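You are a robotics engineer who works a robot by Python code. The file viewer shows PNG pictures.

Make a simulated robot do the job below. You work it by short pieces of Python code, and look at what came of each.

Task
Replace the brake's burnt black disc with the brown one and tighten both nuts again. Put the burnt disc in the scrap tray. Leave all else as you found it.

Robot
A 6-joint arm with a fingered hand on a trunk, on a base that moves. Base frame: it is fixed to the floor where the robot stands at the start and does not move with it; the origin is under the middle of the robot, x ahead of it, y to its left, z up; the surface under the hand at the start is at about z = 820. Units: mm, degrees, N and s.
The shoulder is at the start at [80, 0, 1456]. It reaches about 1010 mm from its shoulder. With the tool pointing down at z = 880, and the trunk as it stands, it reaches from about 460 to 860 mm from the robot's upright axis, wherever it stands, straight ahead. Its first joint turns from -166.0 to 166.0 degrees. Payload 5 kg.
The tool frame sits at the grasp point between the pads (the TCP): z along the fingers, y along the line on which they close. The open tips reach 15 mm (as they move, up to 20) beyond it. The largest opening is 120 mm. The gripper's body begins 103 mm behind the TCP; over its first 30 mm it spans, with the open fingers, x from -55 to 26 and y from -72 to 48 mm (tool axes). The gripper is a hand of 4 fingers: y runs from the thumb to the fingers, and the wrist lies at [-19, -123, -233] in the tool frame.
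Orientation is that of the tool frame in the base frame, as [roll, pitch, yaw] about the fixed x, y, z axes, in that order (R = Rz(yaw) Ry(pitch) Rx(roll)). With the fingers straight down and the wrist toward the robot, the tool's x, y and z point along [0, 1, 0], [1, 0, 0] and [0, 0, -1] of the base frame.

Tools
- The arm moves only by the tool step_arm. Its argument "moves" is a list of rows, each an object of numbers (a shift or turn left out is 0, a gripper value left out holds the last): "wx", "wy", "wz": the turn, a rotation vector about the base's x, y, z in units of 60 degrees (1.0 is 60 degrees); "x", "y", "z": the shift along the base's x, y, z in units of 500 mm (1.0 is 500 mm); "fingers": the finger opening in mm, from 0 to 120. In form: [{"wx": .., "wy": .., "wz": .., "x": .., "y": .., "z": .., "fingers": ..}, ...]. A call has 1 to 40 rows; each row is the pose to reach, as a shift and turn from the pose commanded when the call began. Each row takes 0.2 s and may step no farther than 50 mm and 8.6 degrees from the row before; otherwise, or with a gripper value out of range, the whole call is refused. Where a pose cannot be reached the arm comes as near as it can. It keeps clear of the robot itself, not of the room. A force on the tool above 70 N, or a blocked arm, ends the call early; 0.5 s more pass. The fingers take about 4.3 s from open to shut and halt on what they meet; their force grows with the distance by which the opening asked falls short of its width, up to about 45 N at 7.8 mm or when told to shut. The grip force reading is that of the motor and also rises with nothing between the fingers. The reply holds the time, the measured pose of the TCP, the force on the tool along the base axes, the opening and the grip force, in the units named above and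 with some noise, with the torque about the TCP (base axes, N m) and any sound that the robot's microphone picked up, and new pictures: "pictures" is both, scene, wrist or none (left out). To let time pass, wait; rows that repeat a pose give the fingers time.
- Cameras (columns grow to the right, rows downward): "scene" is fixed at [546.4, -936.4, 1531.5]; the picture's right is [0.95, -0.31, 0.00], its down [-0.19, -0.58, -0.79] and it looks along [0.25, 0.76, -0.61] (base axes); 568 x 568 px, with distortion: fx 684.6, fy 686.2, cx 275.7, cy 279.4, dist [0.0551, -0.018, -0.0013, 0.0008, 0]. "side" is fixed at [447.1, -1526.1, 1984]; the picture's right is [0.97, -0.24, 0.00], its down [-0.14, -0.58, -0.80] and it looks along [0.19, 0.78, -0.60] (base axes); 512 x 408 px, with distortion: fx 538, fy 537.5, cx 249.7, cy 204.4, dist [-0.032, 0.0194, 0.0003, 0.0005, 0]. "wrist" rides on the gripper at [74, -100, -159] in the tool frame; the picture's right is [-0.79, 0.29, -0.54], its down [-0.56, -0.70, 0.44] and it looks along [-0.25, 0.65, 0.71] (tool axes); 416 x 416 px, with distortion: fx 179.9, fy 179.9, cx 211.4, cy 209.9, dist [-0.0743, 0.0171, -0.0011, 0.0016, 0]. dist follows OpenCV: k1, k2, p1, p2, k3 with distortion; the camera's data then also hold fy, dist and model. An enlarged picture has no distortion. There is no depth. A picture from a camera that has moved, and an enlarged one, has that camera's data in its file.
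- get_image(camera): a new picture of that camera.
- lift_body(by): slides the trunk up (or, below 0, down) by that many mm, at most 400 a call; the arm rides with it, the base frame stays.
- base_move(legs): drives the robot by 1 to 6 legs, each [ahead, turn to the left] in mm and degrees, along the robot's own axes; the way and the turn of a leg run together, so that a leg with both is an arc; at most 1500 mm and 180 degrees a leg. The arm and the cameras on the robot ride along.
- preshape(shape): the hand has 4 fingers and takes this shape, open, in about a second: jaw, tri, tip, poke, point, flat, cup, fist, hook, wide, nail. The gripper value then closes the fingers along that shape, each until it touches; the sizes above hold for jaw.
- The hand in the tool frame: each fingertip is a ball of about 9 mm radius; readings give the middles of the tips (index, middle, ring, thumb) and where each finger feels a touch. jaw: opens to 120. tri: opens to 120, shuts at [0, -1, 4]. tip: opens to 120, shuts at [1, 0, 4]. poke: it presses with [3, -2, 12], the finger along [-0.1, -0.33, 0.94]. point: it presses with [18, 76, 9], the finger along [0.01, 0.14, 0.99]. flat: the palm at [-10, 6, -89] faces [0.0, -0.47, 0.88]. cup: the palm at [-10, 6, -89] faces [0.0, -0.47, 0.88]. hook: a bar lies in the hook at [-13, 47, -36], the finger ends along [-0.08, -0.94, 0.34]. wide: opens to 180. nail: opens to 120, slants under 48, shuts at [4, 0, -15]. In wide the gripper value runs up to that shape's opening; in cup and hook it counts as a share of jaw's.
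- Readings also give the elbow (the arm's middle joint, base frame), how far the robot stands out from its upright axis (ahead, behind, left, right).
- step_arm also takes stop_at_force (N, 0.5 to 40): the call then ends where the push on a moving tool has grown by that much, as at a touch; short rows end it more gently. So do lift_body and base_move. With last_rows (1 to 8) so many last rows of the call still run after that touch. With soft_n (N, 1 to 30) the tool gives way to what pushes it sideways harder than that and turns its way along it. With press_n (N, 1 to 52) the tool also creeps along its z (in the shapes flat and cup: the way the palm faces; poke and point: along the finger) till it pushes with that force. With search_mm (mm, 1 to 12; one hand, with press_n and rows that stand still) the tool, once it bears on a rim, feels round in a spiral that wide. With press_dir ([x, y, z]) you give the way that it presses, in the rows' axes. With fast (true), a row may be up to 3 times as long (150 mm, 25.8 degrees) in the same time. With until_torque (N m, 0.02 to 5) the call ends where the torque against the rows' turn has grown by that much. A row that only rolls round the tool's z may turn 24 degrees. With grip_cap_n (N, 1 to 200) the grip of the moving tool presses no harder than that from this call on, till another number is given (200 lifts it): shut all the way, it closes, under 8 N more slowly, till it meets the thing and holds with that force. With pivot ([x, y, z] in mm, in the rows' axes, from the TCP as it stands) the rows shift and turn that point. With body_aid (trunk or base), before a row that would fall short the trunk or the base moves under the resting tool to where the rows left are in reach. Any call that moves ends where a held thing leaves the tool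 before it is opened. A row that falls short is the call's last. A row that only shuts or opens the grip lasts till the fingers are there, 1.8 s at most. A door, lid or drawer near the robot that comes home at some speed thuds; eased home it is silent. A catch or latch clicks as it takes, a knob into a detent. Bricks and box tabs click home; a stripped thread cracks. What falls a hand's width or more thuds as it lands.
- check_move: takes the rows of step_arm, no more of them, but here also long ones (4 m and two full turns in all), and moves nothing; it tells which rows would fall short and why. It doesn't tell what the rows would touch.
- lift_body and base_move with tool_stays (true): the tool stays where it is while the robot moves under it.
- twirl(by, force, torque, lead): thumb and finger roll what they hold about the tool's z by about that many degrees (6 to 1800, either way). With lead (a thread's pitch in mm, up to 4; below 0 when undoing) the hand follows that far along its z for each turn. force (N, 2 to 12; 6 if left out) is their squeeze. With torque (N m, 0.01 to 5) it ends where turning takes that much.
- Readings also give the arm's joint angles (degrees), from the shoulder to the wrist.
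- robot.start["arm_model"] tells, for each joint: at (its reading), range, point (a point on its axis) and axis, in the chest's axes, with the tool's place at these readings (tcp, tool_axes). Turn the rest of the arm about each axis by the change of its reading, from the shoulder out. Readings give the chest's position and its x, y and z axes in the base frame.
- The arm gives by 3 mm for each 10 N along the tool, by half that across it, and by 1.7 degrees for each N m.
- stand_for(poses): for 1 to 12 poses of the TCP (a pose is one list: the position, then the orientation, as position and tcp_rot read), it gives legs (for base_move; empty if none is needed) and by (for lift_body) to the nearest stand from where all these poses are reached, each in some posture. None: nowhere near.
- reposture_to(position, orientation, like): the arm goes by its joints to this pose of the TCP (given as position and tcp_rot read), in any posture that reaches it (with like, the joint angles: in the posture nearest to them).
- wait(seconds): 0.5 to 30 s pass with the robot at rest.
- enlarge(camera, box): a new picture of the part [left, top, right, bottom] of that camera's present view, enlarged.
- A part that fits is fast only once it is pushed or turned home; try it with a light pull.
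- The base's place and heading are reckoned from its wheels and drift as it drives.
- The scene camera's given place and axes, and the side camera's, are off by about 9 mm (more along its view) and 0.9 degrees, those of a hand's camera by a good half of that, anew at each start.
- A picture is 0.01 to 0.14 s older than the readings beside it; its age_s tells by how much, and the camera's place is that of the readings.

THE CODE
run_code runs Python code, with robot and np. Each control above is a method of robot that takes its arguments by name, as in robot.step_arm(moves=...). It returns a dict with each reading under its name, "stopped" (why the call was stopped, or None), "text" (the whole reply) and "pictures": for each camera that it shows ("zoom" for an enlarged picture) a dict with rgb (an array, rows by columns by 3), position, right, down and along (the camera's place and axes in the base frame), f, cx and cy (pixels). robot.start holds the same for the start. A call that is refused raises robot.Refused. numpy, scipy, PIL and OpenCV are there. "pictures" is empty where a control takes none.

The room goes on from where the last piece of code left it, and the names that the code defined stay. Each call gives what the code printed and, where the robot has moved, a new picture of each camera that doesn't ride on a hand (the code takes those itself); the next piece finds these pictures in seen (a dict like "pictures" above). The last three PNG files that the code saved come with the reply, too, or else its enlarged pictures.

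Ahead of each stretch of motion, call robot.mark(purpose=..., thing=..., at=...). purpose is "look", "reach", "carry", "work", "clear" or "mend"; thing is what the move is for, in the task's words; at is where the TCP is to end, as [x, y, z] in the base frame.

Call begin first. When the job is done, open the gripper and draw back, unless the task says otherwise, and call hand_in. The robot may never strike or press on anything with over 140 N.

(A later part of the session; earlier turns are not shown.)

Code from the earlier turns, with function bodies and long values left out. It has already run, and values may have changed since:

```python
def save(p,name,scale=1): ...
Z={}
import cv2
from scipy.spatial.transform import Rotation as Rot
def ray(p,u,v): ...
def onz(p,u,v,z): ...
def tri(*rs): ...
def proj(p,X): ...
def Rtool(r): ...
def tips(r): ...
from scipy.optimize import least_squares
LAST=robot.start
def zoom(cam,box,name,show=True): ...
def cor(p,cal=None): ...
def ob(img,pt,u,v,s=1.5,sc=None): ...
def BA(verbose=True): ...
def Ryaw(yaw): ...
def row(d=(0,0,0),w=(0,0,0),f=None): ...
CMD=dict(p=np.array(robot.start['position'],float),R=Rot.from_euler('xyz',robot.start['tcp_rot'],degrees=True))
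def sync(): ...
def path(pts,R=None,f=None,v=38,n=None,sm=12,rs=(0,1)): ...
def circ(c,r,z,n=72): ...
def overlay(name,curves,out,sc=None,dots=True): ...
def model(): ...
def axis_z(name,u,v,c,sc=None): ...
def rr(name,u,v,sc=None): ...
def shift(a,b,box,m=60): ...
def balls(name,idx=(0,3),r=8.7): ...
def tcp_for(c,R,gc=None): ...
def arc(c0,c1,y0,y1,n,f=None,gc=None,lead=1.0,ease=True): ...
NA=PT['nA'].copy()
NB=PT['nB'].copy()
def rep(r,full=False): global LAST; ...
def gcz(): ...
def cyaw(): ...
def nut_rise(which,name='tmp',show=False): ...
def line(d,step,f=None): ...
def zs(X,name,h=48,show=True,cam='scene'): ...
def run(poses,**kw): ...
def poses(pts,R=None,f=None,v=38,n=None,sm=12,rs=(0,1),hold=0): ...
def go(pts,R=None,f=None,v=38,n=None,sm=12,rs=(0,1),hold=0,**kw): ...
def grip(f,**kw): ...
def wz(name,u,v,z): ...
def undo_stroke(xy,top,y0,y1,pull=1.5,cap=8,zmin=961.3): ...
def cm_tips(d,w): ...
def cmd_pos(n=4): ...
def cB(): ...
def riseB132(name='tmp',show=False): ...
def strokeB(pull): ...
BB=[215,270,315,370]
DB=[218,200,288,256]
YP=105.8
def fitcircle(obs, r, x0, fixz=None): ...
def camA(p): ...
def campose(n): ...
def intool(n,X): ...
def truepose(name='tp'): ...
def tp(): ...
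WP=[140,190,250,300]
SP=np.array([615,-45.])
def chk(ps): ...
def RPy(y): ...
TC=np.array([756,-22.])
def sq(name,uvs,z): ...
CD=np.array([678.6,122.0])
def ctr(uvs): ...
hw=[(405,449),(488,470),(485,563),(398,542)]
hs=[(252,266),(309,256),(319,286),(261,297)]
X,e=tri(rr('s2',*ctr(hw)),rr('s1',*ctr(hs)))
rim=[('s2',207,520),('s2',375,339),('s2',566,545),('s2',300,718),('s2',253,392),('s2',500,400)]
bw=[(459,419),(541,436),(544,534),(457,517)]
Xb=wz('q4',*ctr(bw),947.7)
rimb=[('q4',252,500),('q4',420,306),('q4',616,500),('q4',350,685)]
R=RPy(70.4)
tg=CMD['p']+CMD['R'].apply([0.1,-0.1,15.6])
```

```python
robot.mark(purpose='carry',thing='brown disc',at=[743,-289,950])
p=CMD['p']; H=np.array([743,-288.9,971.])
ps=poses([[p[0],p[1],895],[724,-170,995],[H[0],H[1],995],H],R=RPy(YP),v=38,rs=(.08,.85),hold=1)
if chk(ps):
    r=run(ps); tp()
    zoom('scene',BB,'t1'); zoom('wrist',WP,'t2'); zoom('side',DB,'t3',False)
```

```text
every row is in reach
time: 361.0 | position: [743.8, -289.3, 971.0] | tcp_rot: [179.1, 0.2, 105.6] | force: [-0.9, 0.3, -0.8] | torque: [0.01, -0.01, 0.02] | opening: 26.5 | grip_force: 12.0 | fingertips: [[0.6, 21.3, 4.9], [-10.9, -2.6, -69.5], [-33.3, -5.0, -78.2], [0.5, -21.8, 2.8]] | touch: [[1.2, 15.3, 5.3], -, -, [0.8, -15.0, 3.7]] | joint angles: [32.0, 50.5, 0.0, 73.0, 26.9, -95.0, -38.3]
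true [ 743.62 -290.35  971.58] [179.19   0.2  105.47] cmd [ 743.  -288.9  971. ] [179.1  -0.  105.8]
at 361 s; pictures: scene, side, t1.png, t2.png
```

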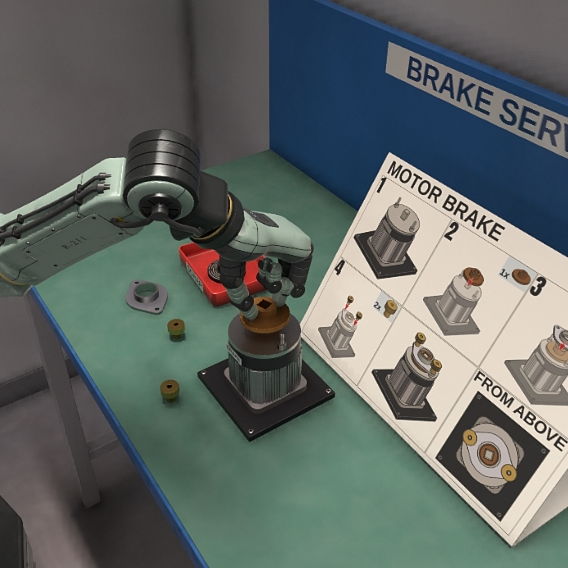

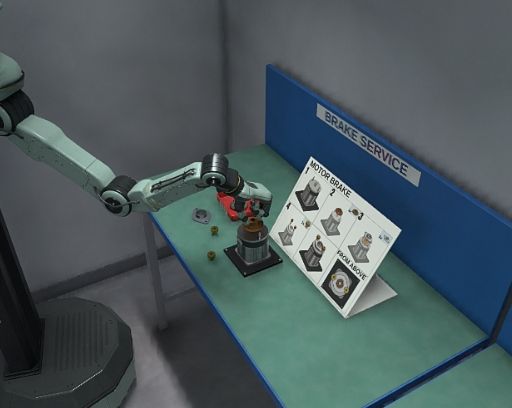

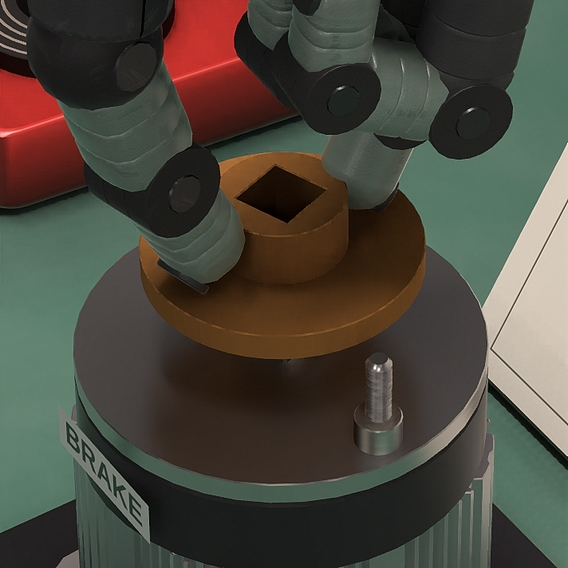

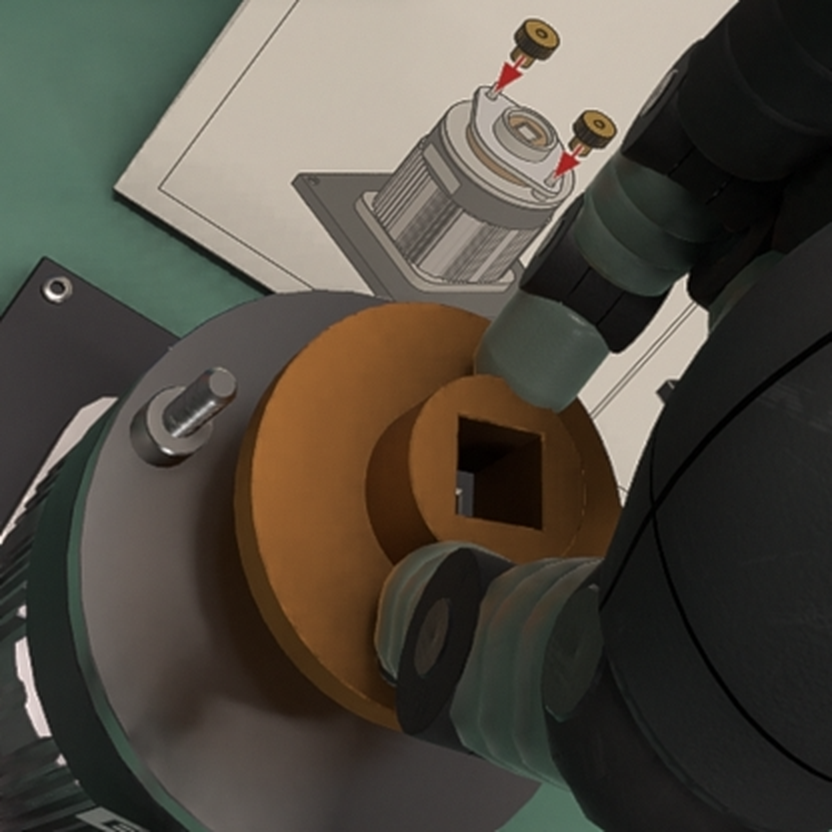

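```python
STA=axis_z('n0',186.5,165,NA)[0]; STB=axis_z('n0',378,358,NB)[0]; print(STA,STB)
def rel(wname,ref_uv,ref,w_uv,sname,s_uv):
    o,d=rr(wname,*ref_uv); sh=(np.eye(3)-np.outer(d,d))@(ref-o)
    o,d=rr(wname,*w_uv); X,e=tri((o+sh,d),rr(sname,*s_uv)); return X,round(e[0],2)
print('black seated',rel('q4',(281,326),STA,ctr(bw),'q3',ctr([(236,273),(275,241),(324,267),(286,301)])))
print('black lifted',rel('q6',(213,393),STA,ctr([(459,419),(543,436),(546,534),(458,517)]),'q5',ctr([(233,183),(273,151),(322,176),(283,209)])))
hw=[(458,414),(542,433),(543,531),(455,514)];hs=[(236,197),(276,164),(327,190),(288,223)]
print('brown',rel('t2',(222,384),STA,ctr(hw),'t1',ctr(hs)))
print(sq('t2',hw,969),sq('t1',hs,969))
```

```text
[ 731.94 -250.91  951.02] [ 753.95 -327.93  950.78]
black seated (array([ 743.34, -288.83,  947.03]), 0.17)
black lifted (array([ 743.13, -288.41,  973.72]), 0.17)
brown (array([ 744.07, -287.83,  968.71]), 0.04)
(array([ 743.17, -288.57,  969.  ]), array([35.8 , 35.53, 35.36, 35.28]), np.float64(35.491036629127464), array([14.68, 14.82, 14.75, 14.71])) (array([ 743.97, -288.07,  969.  ]), array([35.05, 33.94, 35.15, 34.94]), np.float64(34.76799967602361), array([14.66, 14.83, 14.41, 14.85]))
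at 361 s; pictures: none, as the robot has not moved
```

```python
p=CMD['p']; R=CMD['R']
ps=[(p+[-.8,-.9,-1.2],R,None)]+[(p+[-.8,-.9,-d],R,None) for d in (2.5,4,5.5,7,9,12,15,18,20,21.5,23)]
r=run(ps,stop_at_force=5); tp()
zoom('scene',BB,'t4'); zoom('wrist',WP,'t5')
```

```text
time: 363.8 | position: [741.4, -290.2, 949.5] | tcp_rot: [179.1, 0.2, 105.5] | force: [1.0, -1.4, 3.1] | torque: [-0.05, 0.05, -0.05] | opening: 25.9 | grip_force: 12.3 | fingertips: [[0.6, 21.3, 4.9], [-10.9, -2.6, -69.5], [-33.3, -5.0, -78.2], [0.5, -21.8, 2.8]] | touch: [[1.3, 15.3, 5.4], -, -, [1.5, -16.9, 5.8]] | joint angles: [32.2, 48.8, 0.0, 72.4, 26.9, -93.0, -39.4]
true [ 742.81 -290.83  950.1 ] [179.08   0.3  105.52] cmd [ 742.2 -289.8  948. ] [179.1  -0.  105.8]
at 364 s; pictures: scene, side, t4.png, t5.png
```

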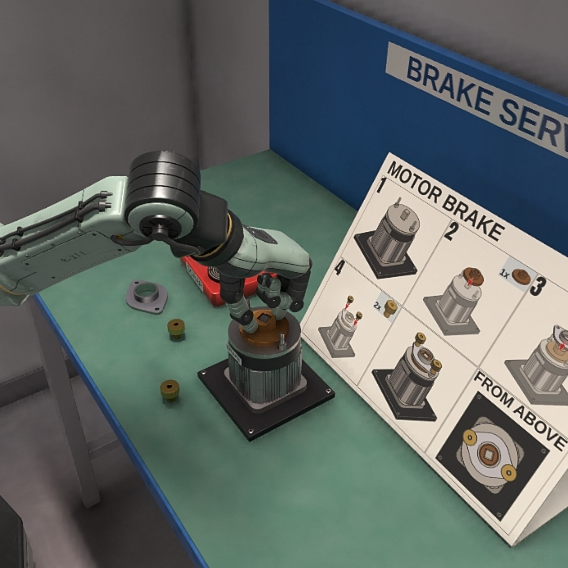

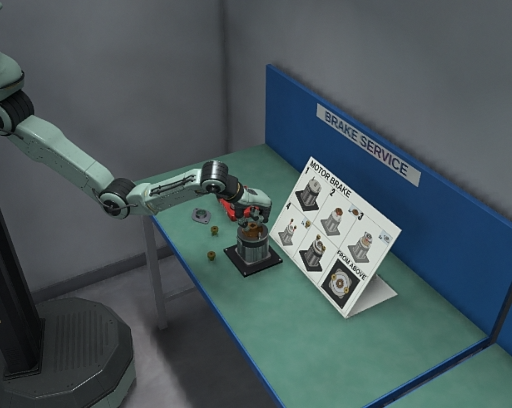

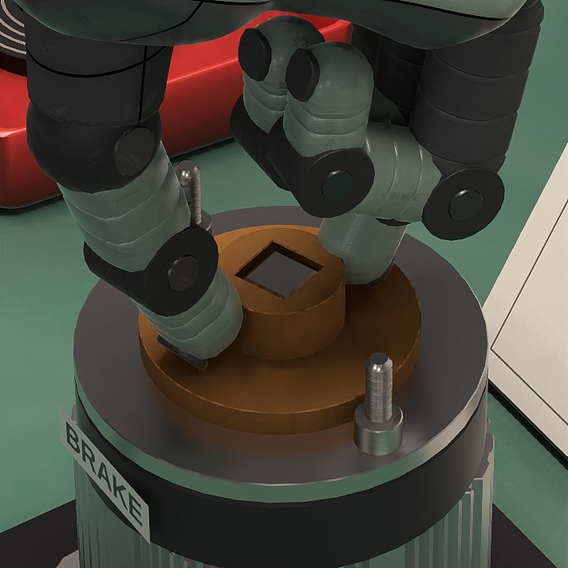

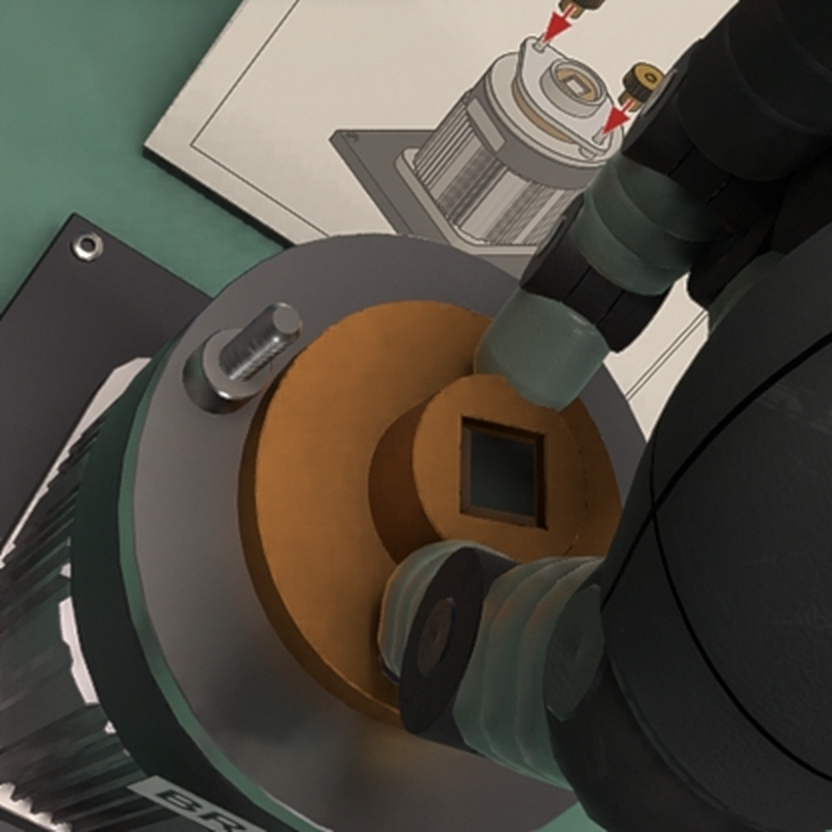

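```python
robot.mark(purpose='clear',thing='brown disc',at=[742,-290,950])
q=CMD['p']+[0,0,1.2]
r=run([(q,CMD['R'],None),(q,CMD['R'],38)])
tg=np.array([615.2,-44.8,841.])
robot.mark(purpose='reach',thing='brake plate',at=list(map(float,tg)))
r=go([[q[0],q[1],988],[695,-195,985],[tg[0],tg[1],895],tg+[0,0,13]],f=45)
tp(); zs([SP[0],SP[1],835],'u1'); zoom('wrist',WP,'u2'); zoom('scene',BB,'u3')
```

```text
time: 365.4 | position: [741.3, -290.4, 949.5] | tcp_rot: [179.1, 0.2, 105.6] | force: [0.4, -0.4, 0.6] | torque: [-0.01, -0.02, 0.03] | opening: 38.5 | grip_force: 0.1 | fingertips: [[0.5, 26.8, 5.3], [-10.9, -2.6, -69.5], [-33.3, -5.0, -78.2], [0.6, -28.0, 3.4]] | touch: [[4.4, 29.7, 16.2], -, -, -] | joint angles: [32.2, 48.9, 0.0, 72.4, 26.9, -93.0, -39.4]
time: 369.0 | position: [616.4, -44.3, 854.1] | tcp_rot: [179.1, 0.2, 105.6] | force: [-1.3, 0.8, -0.1] | torque: [-0.01, 0.0, 0.03] | opening: 46.6 | grip_force: 0.0 | fingertips: [[-0.4, 33.4, 5.2], [-12.0, -4.5, -55.8], [-32.8, -8.5, -65.7], [-0.5, -31.3, 3.4]] | joint angles: [13.0, 15.4, 0.0, 115.0, 16.9, -95.7, -21.6]
true [615.85 -45.28 854.07] [179.16   0.3  105.58] cmd [615.2 -44.8 854. ] [179.1  -0.  105.8]
at 369 s; pictures: scene, side, u1.png, u2.png, u3.png
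```

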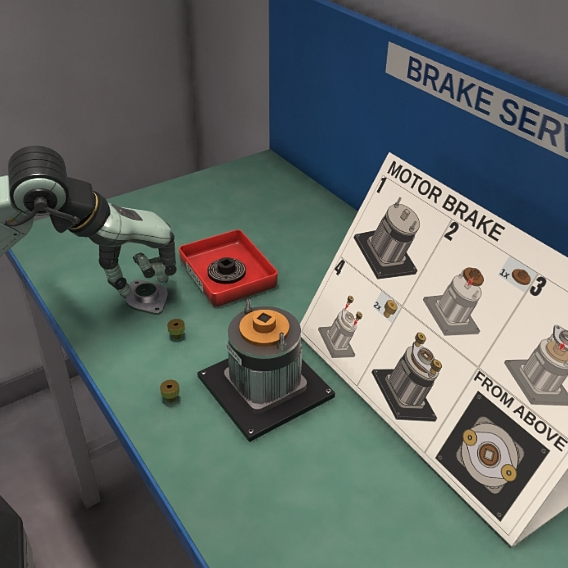

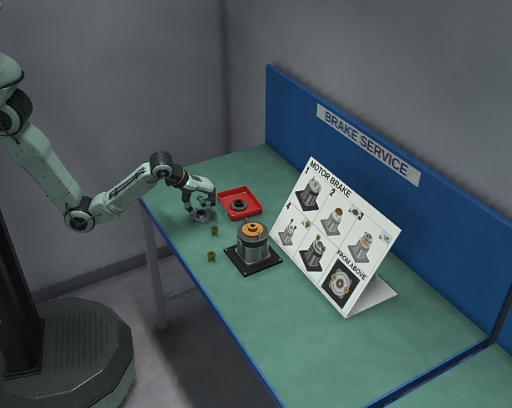

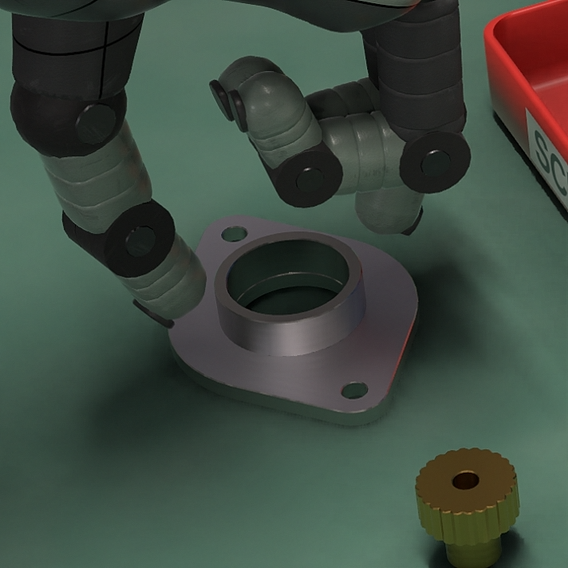

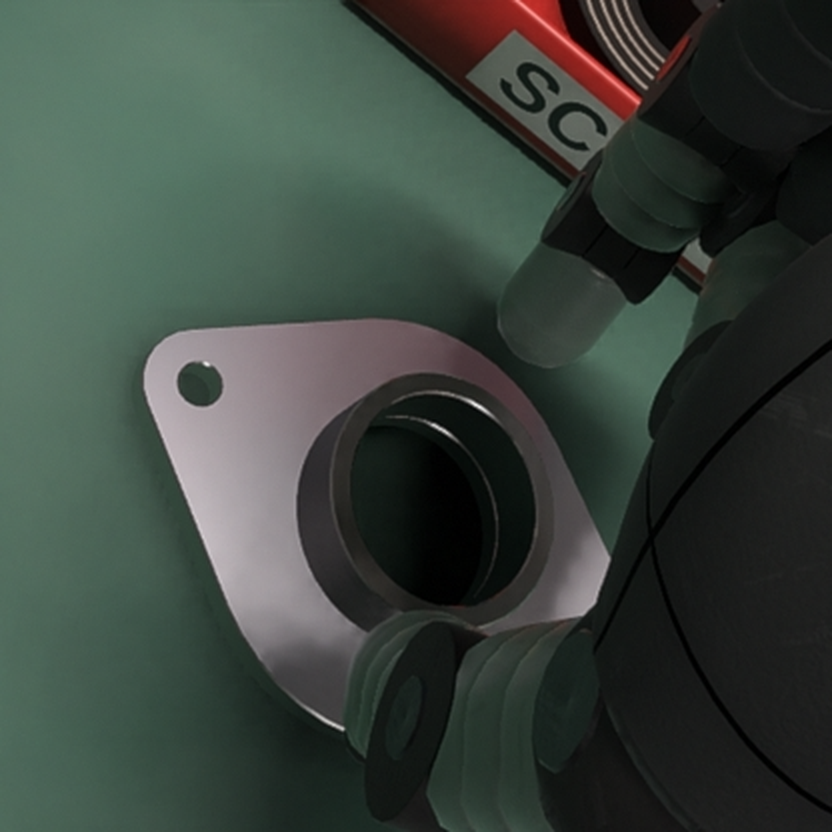

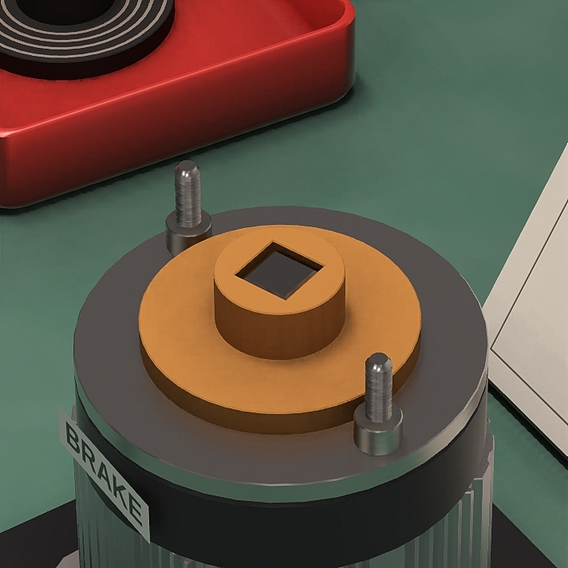

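```python
def hand_disp(w0,uv0,w1,uv1,X,s0,s1,box,hp):
    # translation of the hand from pose 0 to pose 1, from a still point X in the wrist pictures and a patch of the palm in the scene pictures
    A=np.array(Z[s0]['rgb']).astype(np.uint8);B=np.array(Z[s1]['rgb']).astype(np.uint8);l,t,r_,b_=box;k=3
    M=cv2.matchTemplate(cv2.resize(B,None,fx=k,fy=k,interpolation=cv2.INTER_CUBIC),cv2.resize(A[t:b_,l:r_],None,fx=k,fy=k,interpolation=cv2.INTER_CUBIC),cv2.TM_CCOEFF_NORMED);_,mx,_,loc=cv2.minMaxLoc(M);d=np.array(loc)/k-[l,t]
    p0,R0=campose(w0);p1,R1=campose(w1)
    o0,d0=rr(w0,*uv0);o1,d1=rr(w1,*uv1);X=o0+d0*((X-o0)@d0)
    def f(t):
        o=o1-p1+p0+t
        e=(np.eye(3)-np.outer(d1,d1))@(X-o)
        return np.r_[e,(proj(cor(s1),p0+t+R1@hp)-proj(cor(s0),p0+R0@hp)-d)*[.1,.25]]
    s=least_squares(f,np.zeros(3));return s.x,s.fun,d,mx
print(hand_disp('p2',(233,354),'u2',(200,383),wz('p2',233,354,825),'p1','u1',(170,45,360,58),np.array([-40,10,-85.])))
print(hand_disp('p2',(233,354),'u2',(200,383),wz('p2',233,354,825),'p1','u1',(290,45,440,80),np.array([-40,10,-85.])))
print(wz('u2',200,383,825),tri(rr('u2',200,383),rr('u1',234,234)),tri(rr('p2',233,354),rr('p1',234,234)))
```

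```text
(array([-0.61,  0.01, 13.66]), array([ 0.06,  0.02,  0.03,  0.13, -0.05]), array([ -9.67, -44.  ]), 0.9146228432655334)
(array([-0.16,  0.02, 13.05]), array([-0.03, -0.01, -0.02, -0.07,  0.02]), array([ -5.67, -42.67]), 0.8339549899101257)
[605.71  -4.58 825.  ] (array([606.35,  -4.59, 823.91]), [0.040479112730826584, 0.040479112730643765]) (array([606.22,  -5.24, 824.33]), [0.15496981541736413, 0.15496981541739296])
at 369 s; pictures: none, as the robot has not moved
```

```python
r=go([CMD['p']+[0.1,0,-12.3]],n=4,hold=1)
zs([SP[0],SP[1],835],'u4',show=False); zoom('wrist',WP,'u5',False)
r=grip(30,grip_cap_n=12); tp()
zs([SP[0],SP[1],835],'u6'); zoom('wrist',WP,'u7')
```

```text
time: 370.1 | position: [615.5, -44.2, 841.8] | tcp_rot: [179.1, 0.2, 105.6] | force: [1.0, 0.0, 0.1] | torque: [0.03, 0.0, 0.02] | opening: 46.6 | grip_force: 0.1 | fingertips: [[-0.4, 33.4, 5.2], [-12.0, -4.5, -55.8], [-32.8, -8.5, -65.7], [-0.5, -31.3, 3.4]] | joint angles: [13.0, 14.4, 0.0, 114.0, 16.9, -93.8, -22.2]
time: 371.6 | position: [615.6, -44.2, 842.0] | tcp_rot: [179.1, 0.2, 105.6] | force: [-0.3, -0.8, 0.4] | mean force: [0.06, -0.21, 0.29] | torque: [-0.04, -0.02, 0.0] | opening: 36.8 | grip_force: 11.8 | fingertips: [[1.1, 25.7, 3.7], [-11.2, -3.7, -64.0], [-32.7, -8.0, -72.7], [0.2, -27.3, 3.1]] | touch: [[0.7, 19.2, 5.5], -, -, [2.5, -20.8, 5.4]] | joint angles: [13.0, 14.4, 0.0, 114.1, 16.9, -93.8, -22.2]
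true [615.42 -45.27 841.31] [179.12   0.27 105.53] cmd [615.3 -44.8 841.7] [179.1  -0.  105.8]
at 372 s; pictures: scene, side, u6.png, u7.png
```

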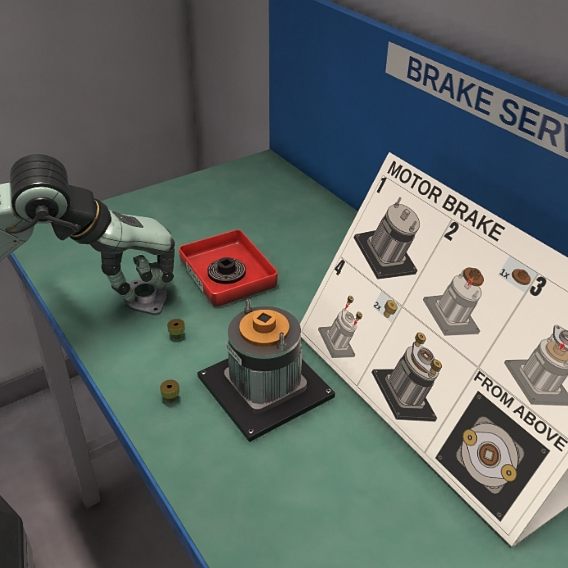

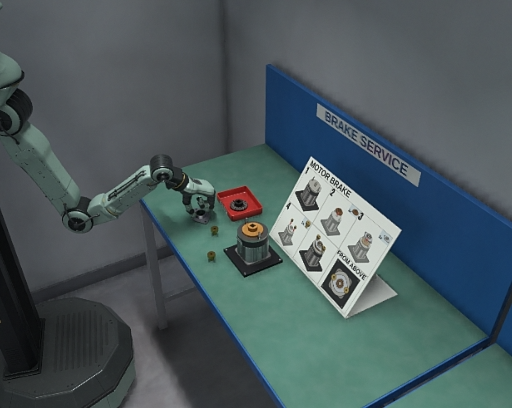

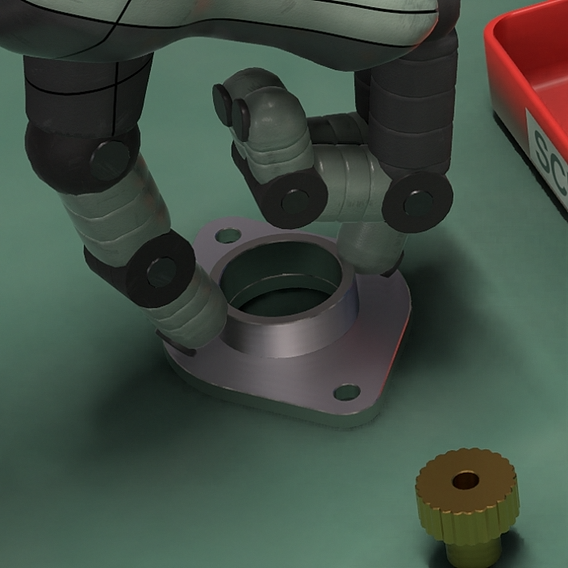

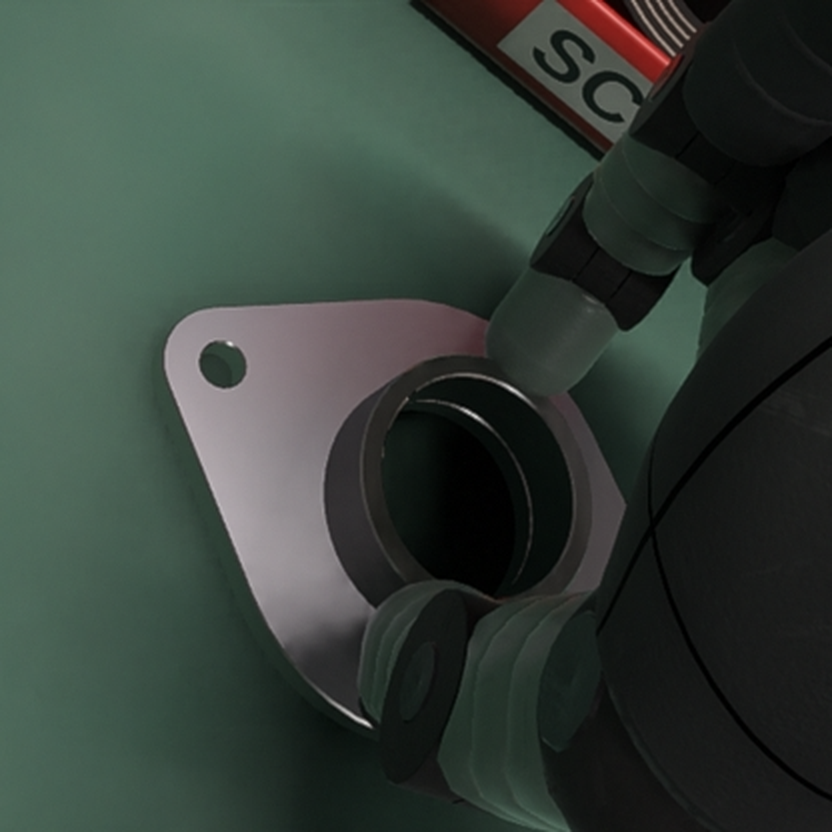

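```python
robot.mark(purpose='carry',thing='brake plate',at=[743,-290,956])
p=CMD['p'].copy()
r=run([(p+[0,0,d],CMD['R'],None) for d in (3,10)])
zoom('wrist',WP,'u8',False)
d,mx=shift('u7','u8',(85,158,140,210),15); print(d,mx)
if np.abs(d).max()<3 and r['grip_force']>8 and not r['stopped']:
    H=np.array([743.4,-290.3,977.5])
    ps=poses([[p[0],p[1],895],[695,-190,990],[H[0],H[1],992],H],v=32,hold=1)
    r=run(ps); tp()
    zoom('scene',BB,'v1'); zoom('wrist',WP,'v2'); zoom('side',DB,'v3',False)
```

```text
time: 372.8 | position: [615.4, -45.1, 852.0] | tcp_rot: [179.1, 0.2, 105.6] | force: [-0.2, -0.1, -0.6] | torque: [0.02, -0.01, 0.0] | opening: 24.3 | grip_force: 0.0 | fingertips: [[0.8, 23.0, 4.9], [-10.6, -4.3, -59.2], [-33.0, -7.5, -69.5], [-0.5, -23.7, 3.6]] | joint angles: [13.0, 15.2, 0.0, 114.8, 16.9, -95.4, -21.7] | stopped in row 2: the held thing left the tool; the commanded pose is now the measured one
STOPPED: stopped in row 2: the held thing left the tool; the commanded pose is now the measured one
[-15.   10.5] 0.7082709074020386
at 373 s; pictures: scene, side, 301_zoom.png
```

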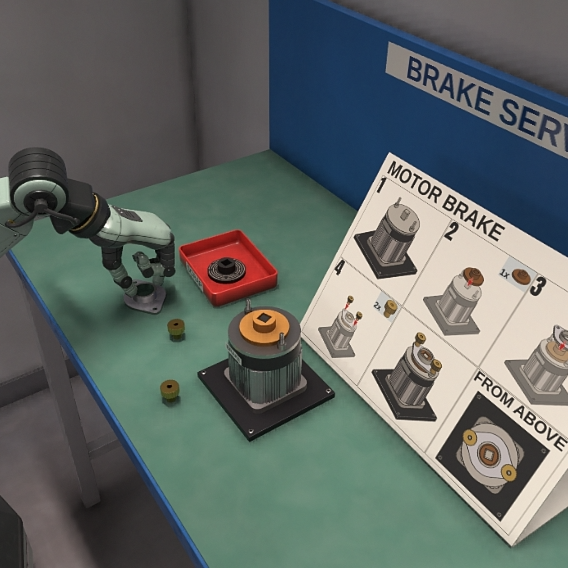

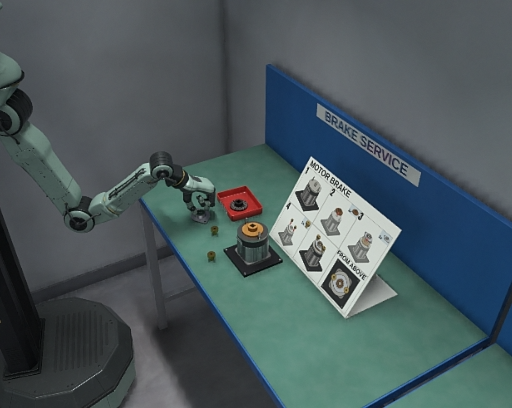

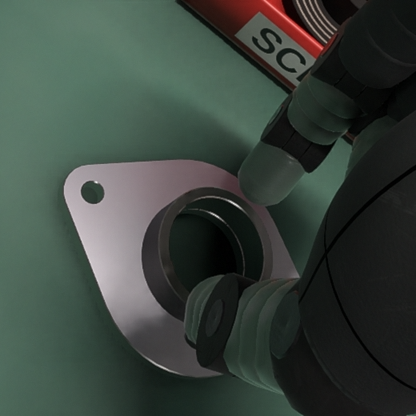

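```python
zs([SP[0],SP[1],835],'u9'); zoom('wrist',WP,'u10'); tp()
print(cmd_pos()[0], LAST['position'])
print(shift('u7','u10',(92,162,132,200),30))
```

```text
true [616.07 -46.1  851.63] [179.09   0.25 105.52] cmd [615.4 -45.1 852. ] [179.1   0.2 105.6]
[615.72 -44.62 852.47] [615.4, -45.1, 852.0]
(array([-18.75,  10.  ]), 0.9920496344566345)
at 373 s; pictures: scene, side, u9.png, u10.png
```

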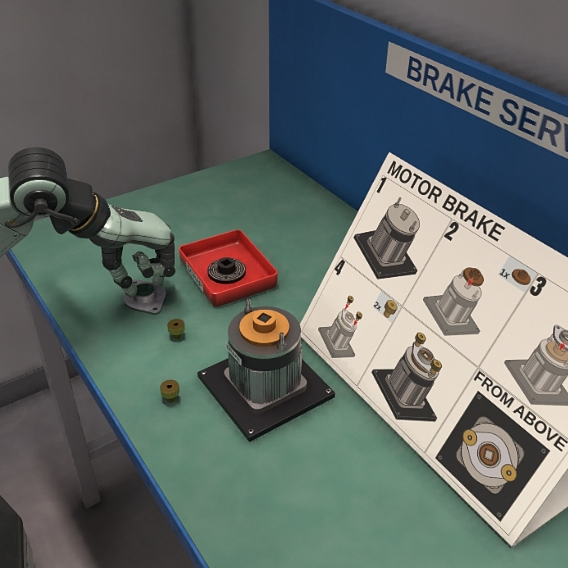

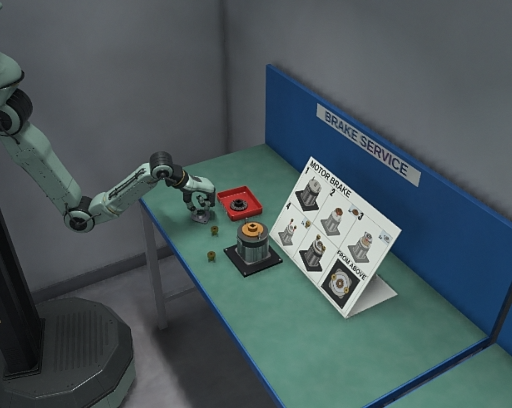

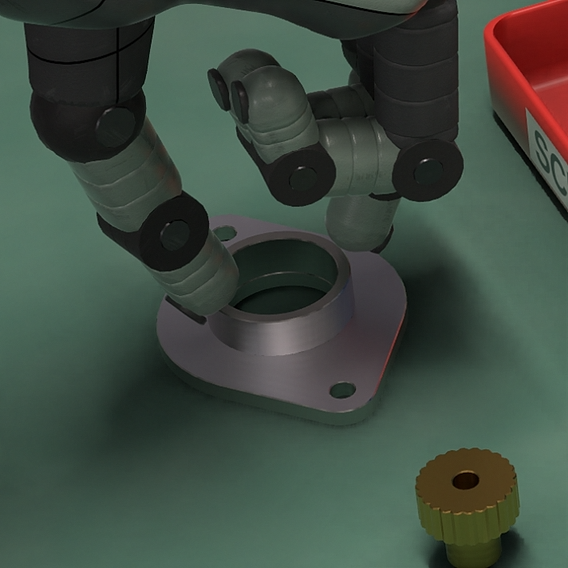

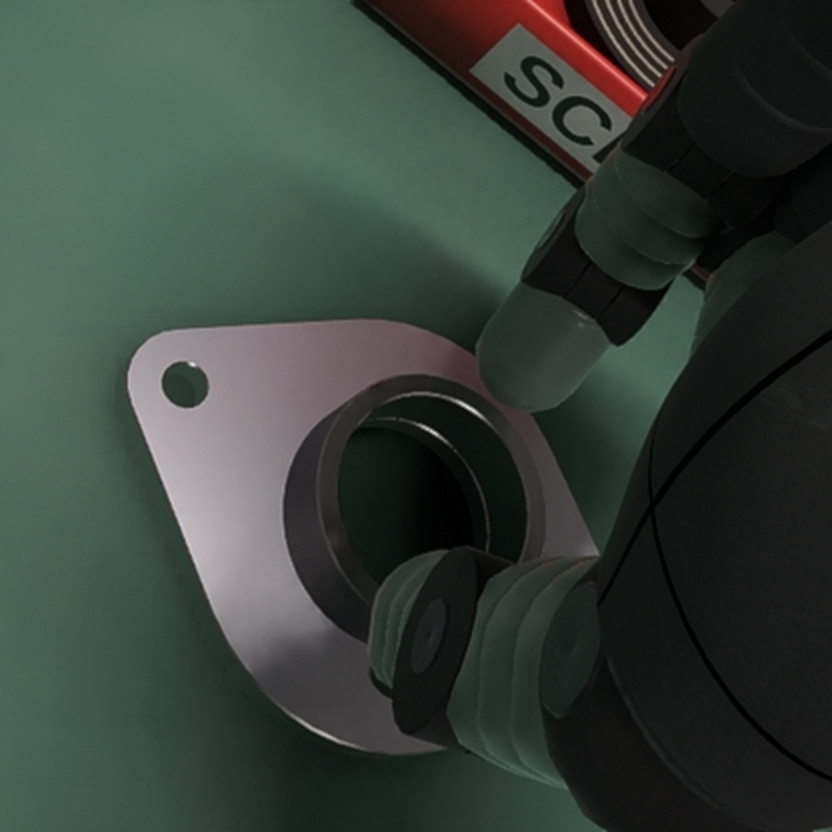

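```python
for n,a,b in (('p1',(234,234),(355,389)),('u1',(234,234),(355,390)),('u6',(228,236),(347,392)),('u9',(223,233),(343,389))):
    A,B=wz(n,*a,824.3),wz(n,*b,824.3); print(n,(A+B)/2,np.degrees(np.arctan2(*(A-B)[[1,0]])),np.linalg.norm(A-B))
def toolray(n,u,v,z):
    o,d=rr(n,u,v); p,R=campose(n); o=R.T@(o-p); d=R.T@d; return o+d*(z-o[2])/d[2]
print('n7',toolray('n7',233,360,16),'p2',toolray('p2',233,354,16),'u2',toolray('u2',200,383,29),'u7',toolray('u7',222,364,16.8),'u10',toolray('u10',185,384,27))
print(hand_disp('p2',(233,354),'u2',(200,383),wz('p2',233,354,825),'p1','u1',(290,45,440,80),np.array([-40,10,-85.]))[0])
Xl=wz('p2',502,46,828)
for w,uv,s in (('u2',(467,77),'u1'),('u7',(498,47),'u6'),('u10',(472,70),'u9')):
    print(w,hand_disp('p2',(502,46),w,uv,Xl,'p1',s,(290,45,440,80),np.array([-40,10,-85.])))
save(Z['u5'],'u5.png',2);save(Z['p5'],'p5.png',2);save(Z['u4'],'u4.png',1)
```

```text
p1 [616.66 -43.66 824.3 ] 104.94885762506779 79.90072928913555
u1 [616.62 -43.86 824.3 ] 104.82282851055885 80.27948959283543
u6 [614.65 -44.15 824.3 ] 104.55801822171229 79.94662211799923
u9 [613.68 -42.47 824.3 ] 104.7417032324671 80.25546194053209
n7 [41.6   0.03 16.  ] p2 [42.02  0.84 16.  ] u2 [42.06  0.82 29.  ] u7 [42.58 -1.   16.8 ] u10 [44.26 -1.57 27.  ]
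[-0.16  0.02 13.05]
u2 (array([-0.41, -0.08, 13.06]), array([-0.08, -0.05, -0.08, -0.16,  0.11]), array([ -5.67, -42.67]), 0.8339549899101257)
u7 (array([-0.29, -0.12,  1.17]), array([-0., -0., -0., -0.,  0.]), array([-2.  , -3.67]), 0.9169704914093018)
u10 (array([-0.86, -0.3 , 11.14]), array([-0.16, -0.1 , -0.17, -0.31,  0.23]), array([ -5.33, -35.67]), 0.9544978737831116)
at 373 s; pictures: u5.png, p5.png, u4.png
```

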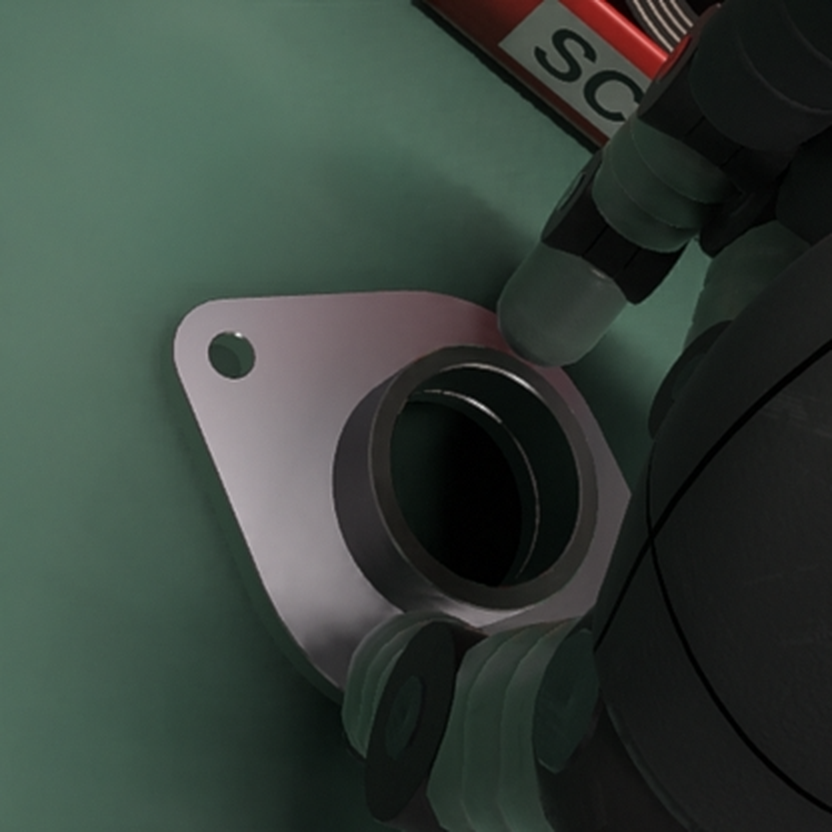

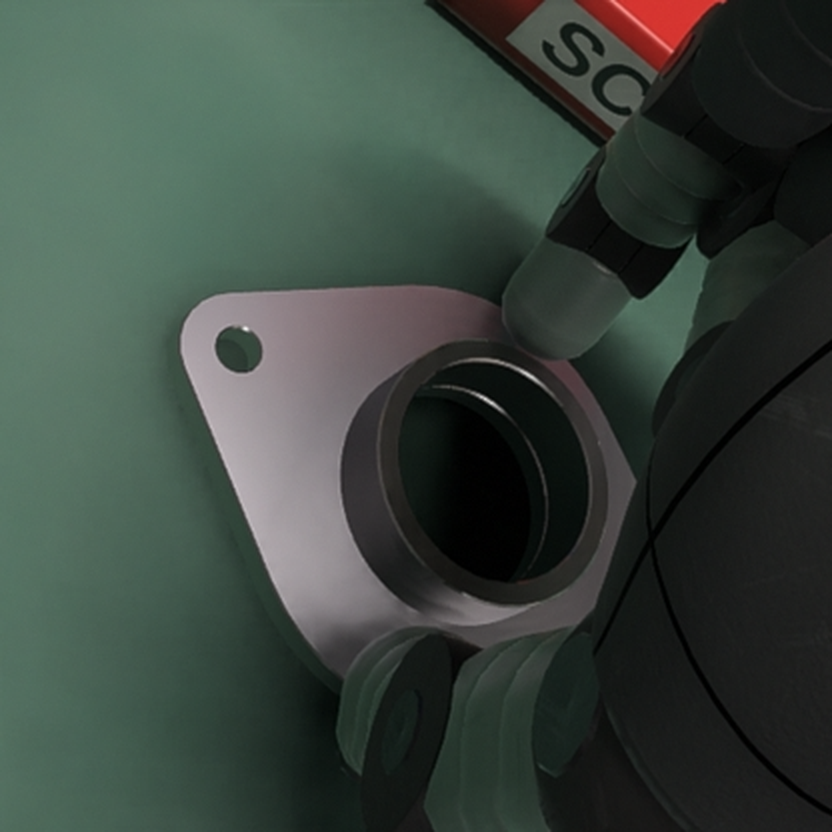

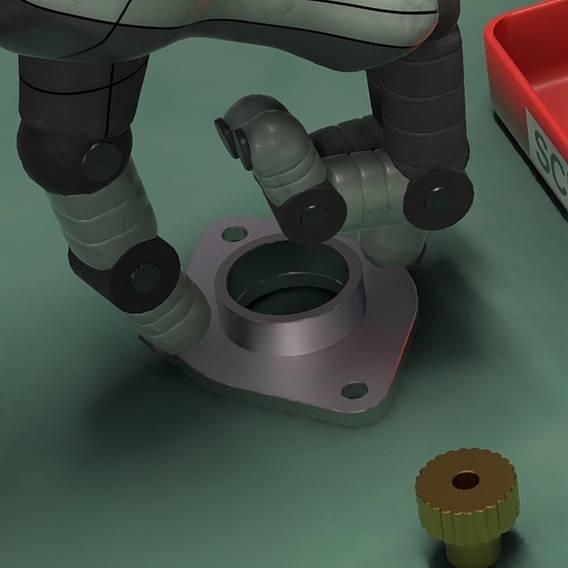

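```python
CMD['p']=np.array([615.7,-44.7,852.3]); CMD['R']=Rot.from_euler('xyz',[179.1,.23,105.55],degrees=True)
robot.mark(purpose='mend',thing='brake plate',at=[613.8,-42.3,840.5])
p=CMD['p'].copy(); R=Rot.from_euler('xyz',[178.9,0,105.3],degrees=True); q=p+[-1.9,2.4,0]
r=run([(p,CMD['R'],41),(q+[0,0,-1],R,41),(q+[0,0,-4],R,41)])
r=run([(q+[0,0,-d],R,None) for d in (7,9,10.5,11.5,12.5)],stop_at_force=4)
zs([SP[0],SP[1],835],'u11'); zoom('wrist',WP,'u12'); tp()
```

```text
time: 374.4 | position: [613.1, -41.9, 847.2] | tcp_rot: [179.1, 0.2, 105.6] | force: [-0.1, -0.1, 0.4] | torque: [-0.05, 0.02, 0.02] | opening: 35.7 | grip_force: 0.1 | fingertips: [[0.0, 29.2, 4.9], [-11.1, -3.6, -55.0], [-33.2, -8.1, -64.9], [0.0, -29.9, 4.0]] | joint angles: [12.8, 14.5, 0.0, 115.0, 16.8, -94.7, -21.7]
time: 375.9 | position: [612.7, -42.9, 839.7] | tcp_rot: [179.0, 0.2, 105.6] | force: [0.1, -0.2, 0.5] | torque: [0.03, -0.03, -0.02] | opening: 40.9 | grip_force: 0.0 | fingertips: [[-0.2, 29.1, 3.7], [-11.1, -3.6, -55.0], [-33.2, -8.1, -64.9], [-0.9, -30.8, 4.5]] | touch: [[3.6, 32.1, 14.8], -, -, -] | joint angles: [12.9, 13.9, 0.0, 114.3, 16.8, -93.5, -22.1]
true [614.35 -44.   840.24] [179.04   0.27 105.57] cmd [613.8 -42.3 839.8] [178.9   0.  105.3]
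at 376 s; pictures: scene, side, u11.png, u12.png
```

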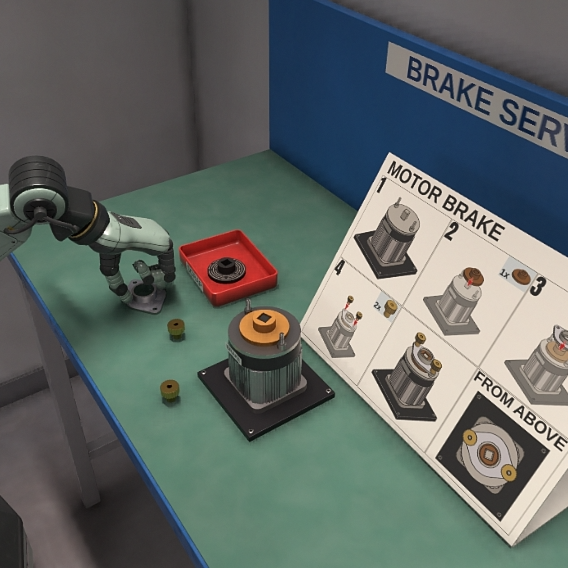

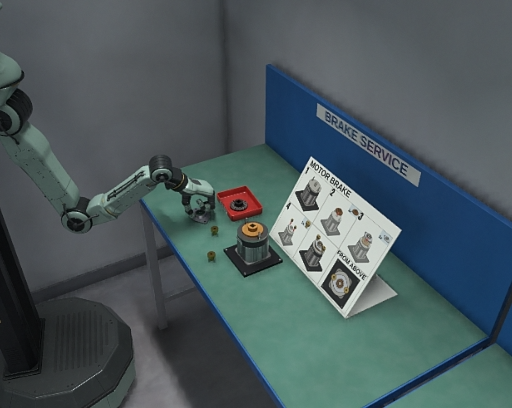

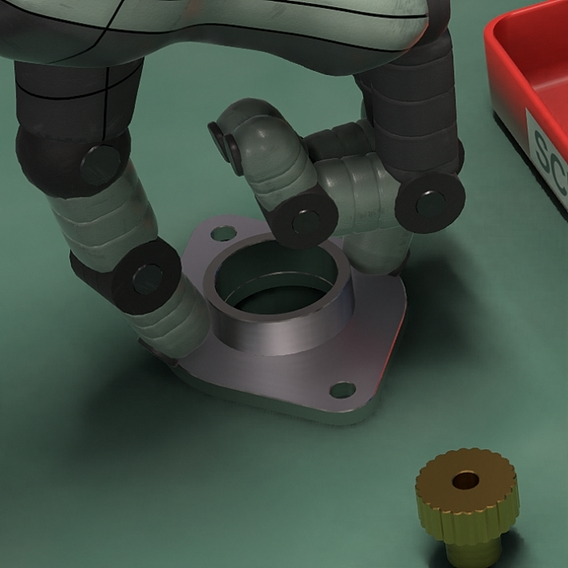

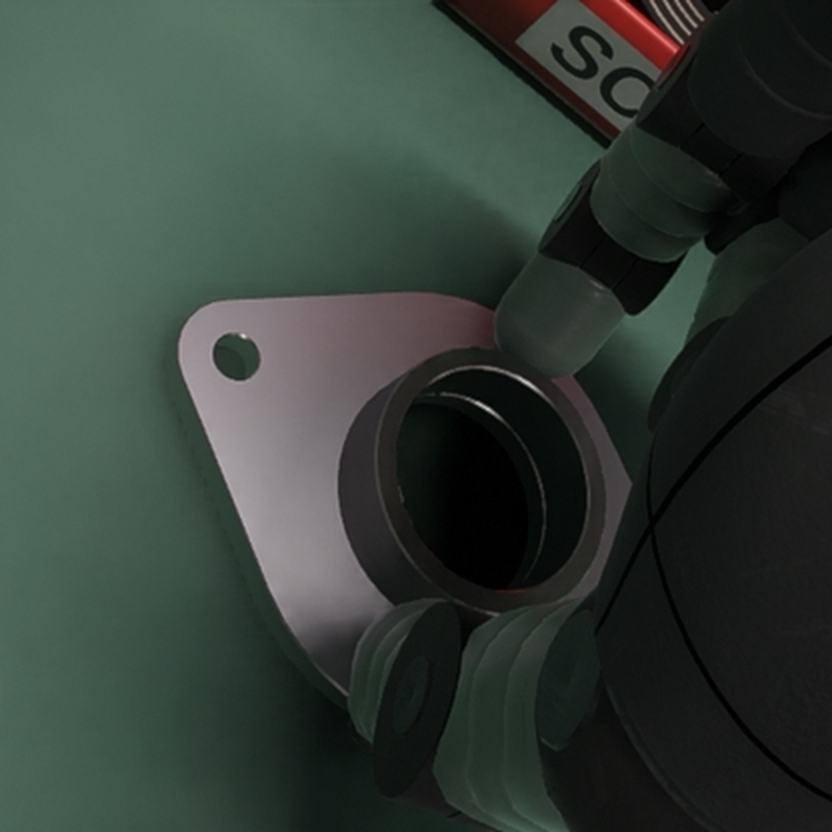

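```python
print(hand_disp('p2',(502,46),'u12',(517,41),Xl,'p1','u11',(290,45,440,80),np.array([-40,10,-85.]))[0])
p=CMD['p'].copy(); R=CMD['R']
r=run([(p+[0,0,1.3],R,None),(p+[0,0,1.3],R,None),(p+[0,0,1.3],R,30)],grip_cap_n=2)
zoom('wrist',WP,'u13',False)
r=run([(p+[0,0,0],R,None),(p+[0,0,-1.2],R,None),(p+[0,0,-1.2],R,None),(p+[0,0,-1.2],R,None)])
zs([SP[0],SP[1],835],'u14'); zoom('wrist',WP,'u15')
```

```text
[-3.    1.49 -0.93]
time: 377.1 | position: [613.2, -42.0, 840.7] | tcp_rot: [179.2, 0.2, 105.6] | force: [-1.6, 1.4, 0.5] | mean force: [-0.09, -0.11, -0.15] | torque: [0.01, 0.06, 0.03] | opening: 37.9 | grip_force: 1.8 | fingertips: [[0.1, 29.2, 4.0], [-10.8, -4.9, -58.9], [-32.7, -7.6, -68.7], [0.5, -26.4, 4.0]] | touch: [[-0.3, 22.6, 5.5], -, -, [2.9, -23.5, 8.8]] | joint angles: [12.8, 14.1, 0.0, 114.4, 16.8, -93.8, -22.1]
time: 378.0 | position: [613.3, -41.7, 840.7] | tcp_rot: [179.2, 0.2, 105.6] | force: [-0.7, 0.1, 3.8] | mean force: [-0.87, -0.33, 4.59] | torque: [-0.01, 0.14, 0.01] | opening: 37.1 | grip_force: 2.3 | fingertips: [[0.1, 29.2, 4.0], [-11.3, -5.2, -59.8], [-33.0, -8.3, -69.1], [0.5, -26.4, 4.0]] | touch: [[0.1, 21.6, 4.5], -, -, [2.3, -27.1, 11.7]] | joint angles: [12.8, 14.1, 0.0, 114.2, 16.7, -93.8, -22.0]
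at 378 s; pictures: scene, side, u14.png, u15.png
```

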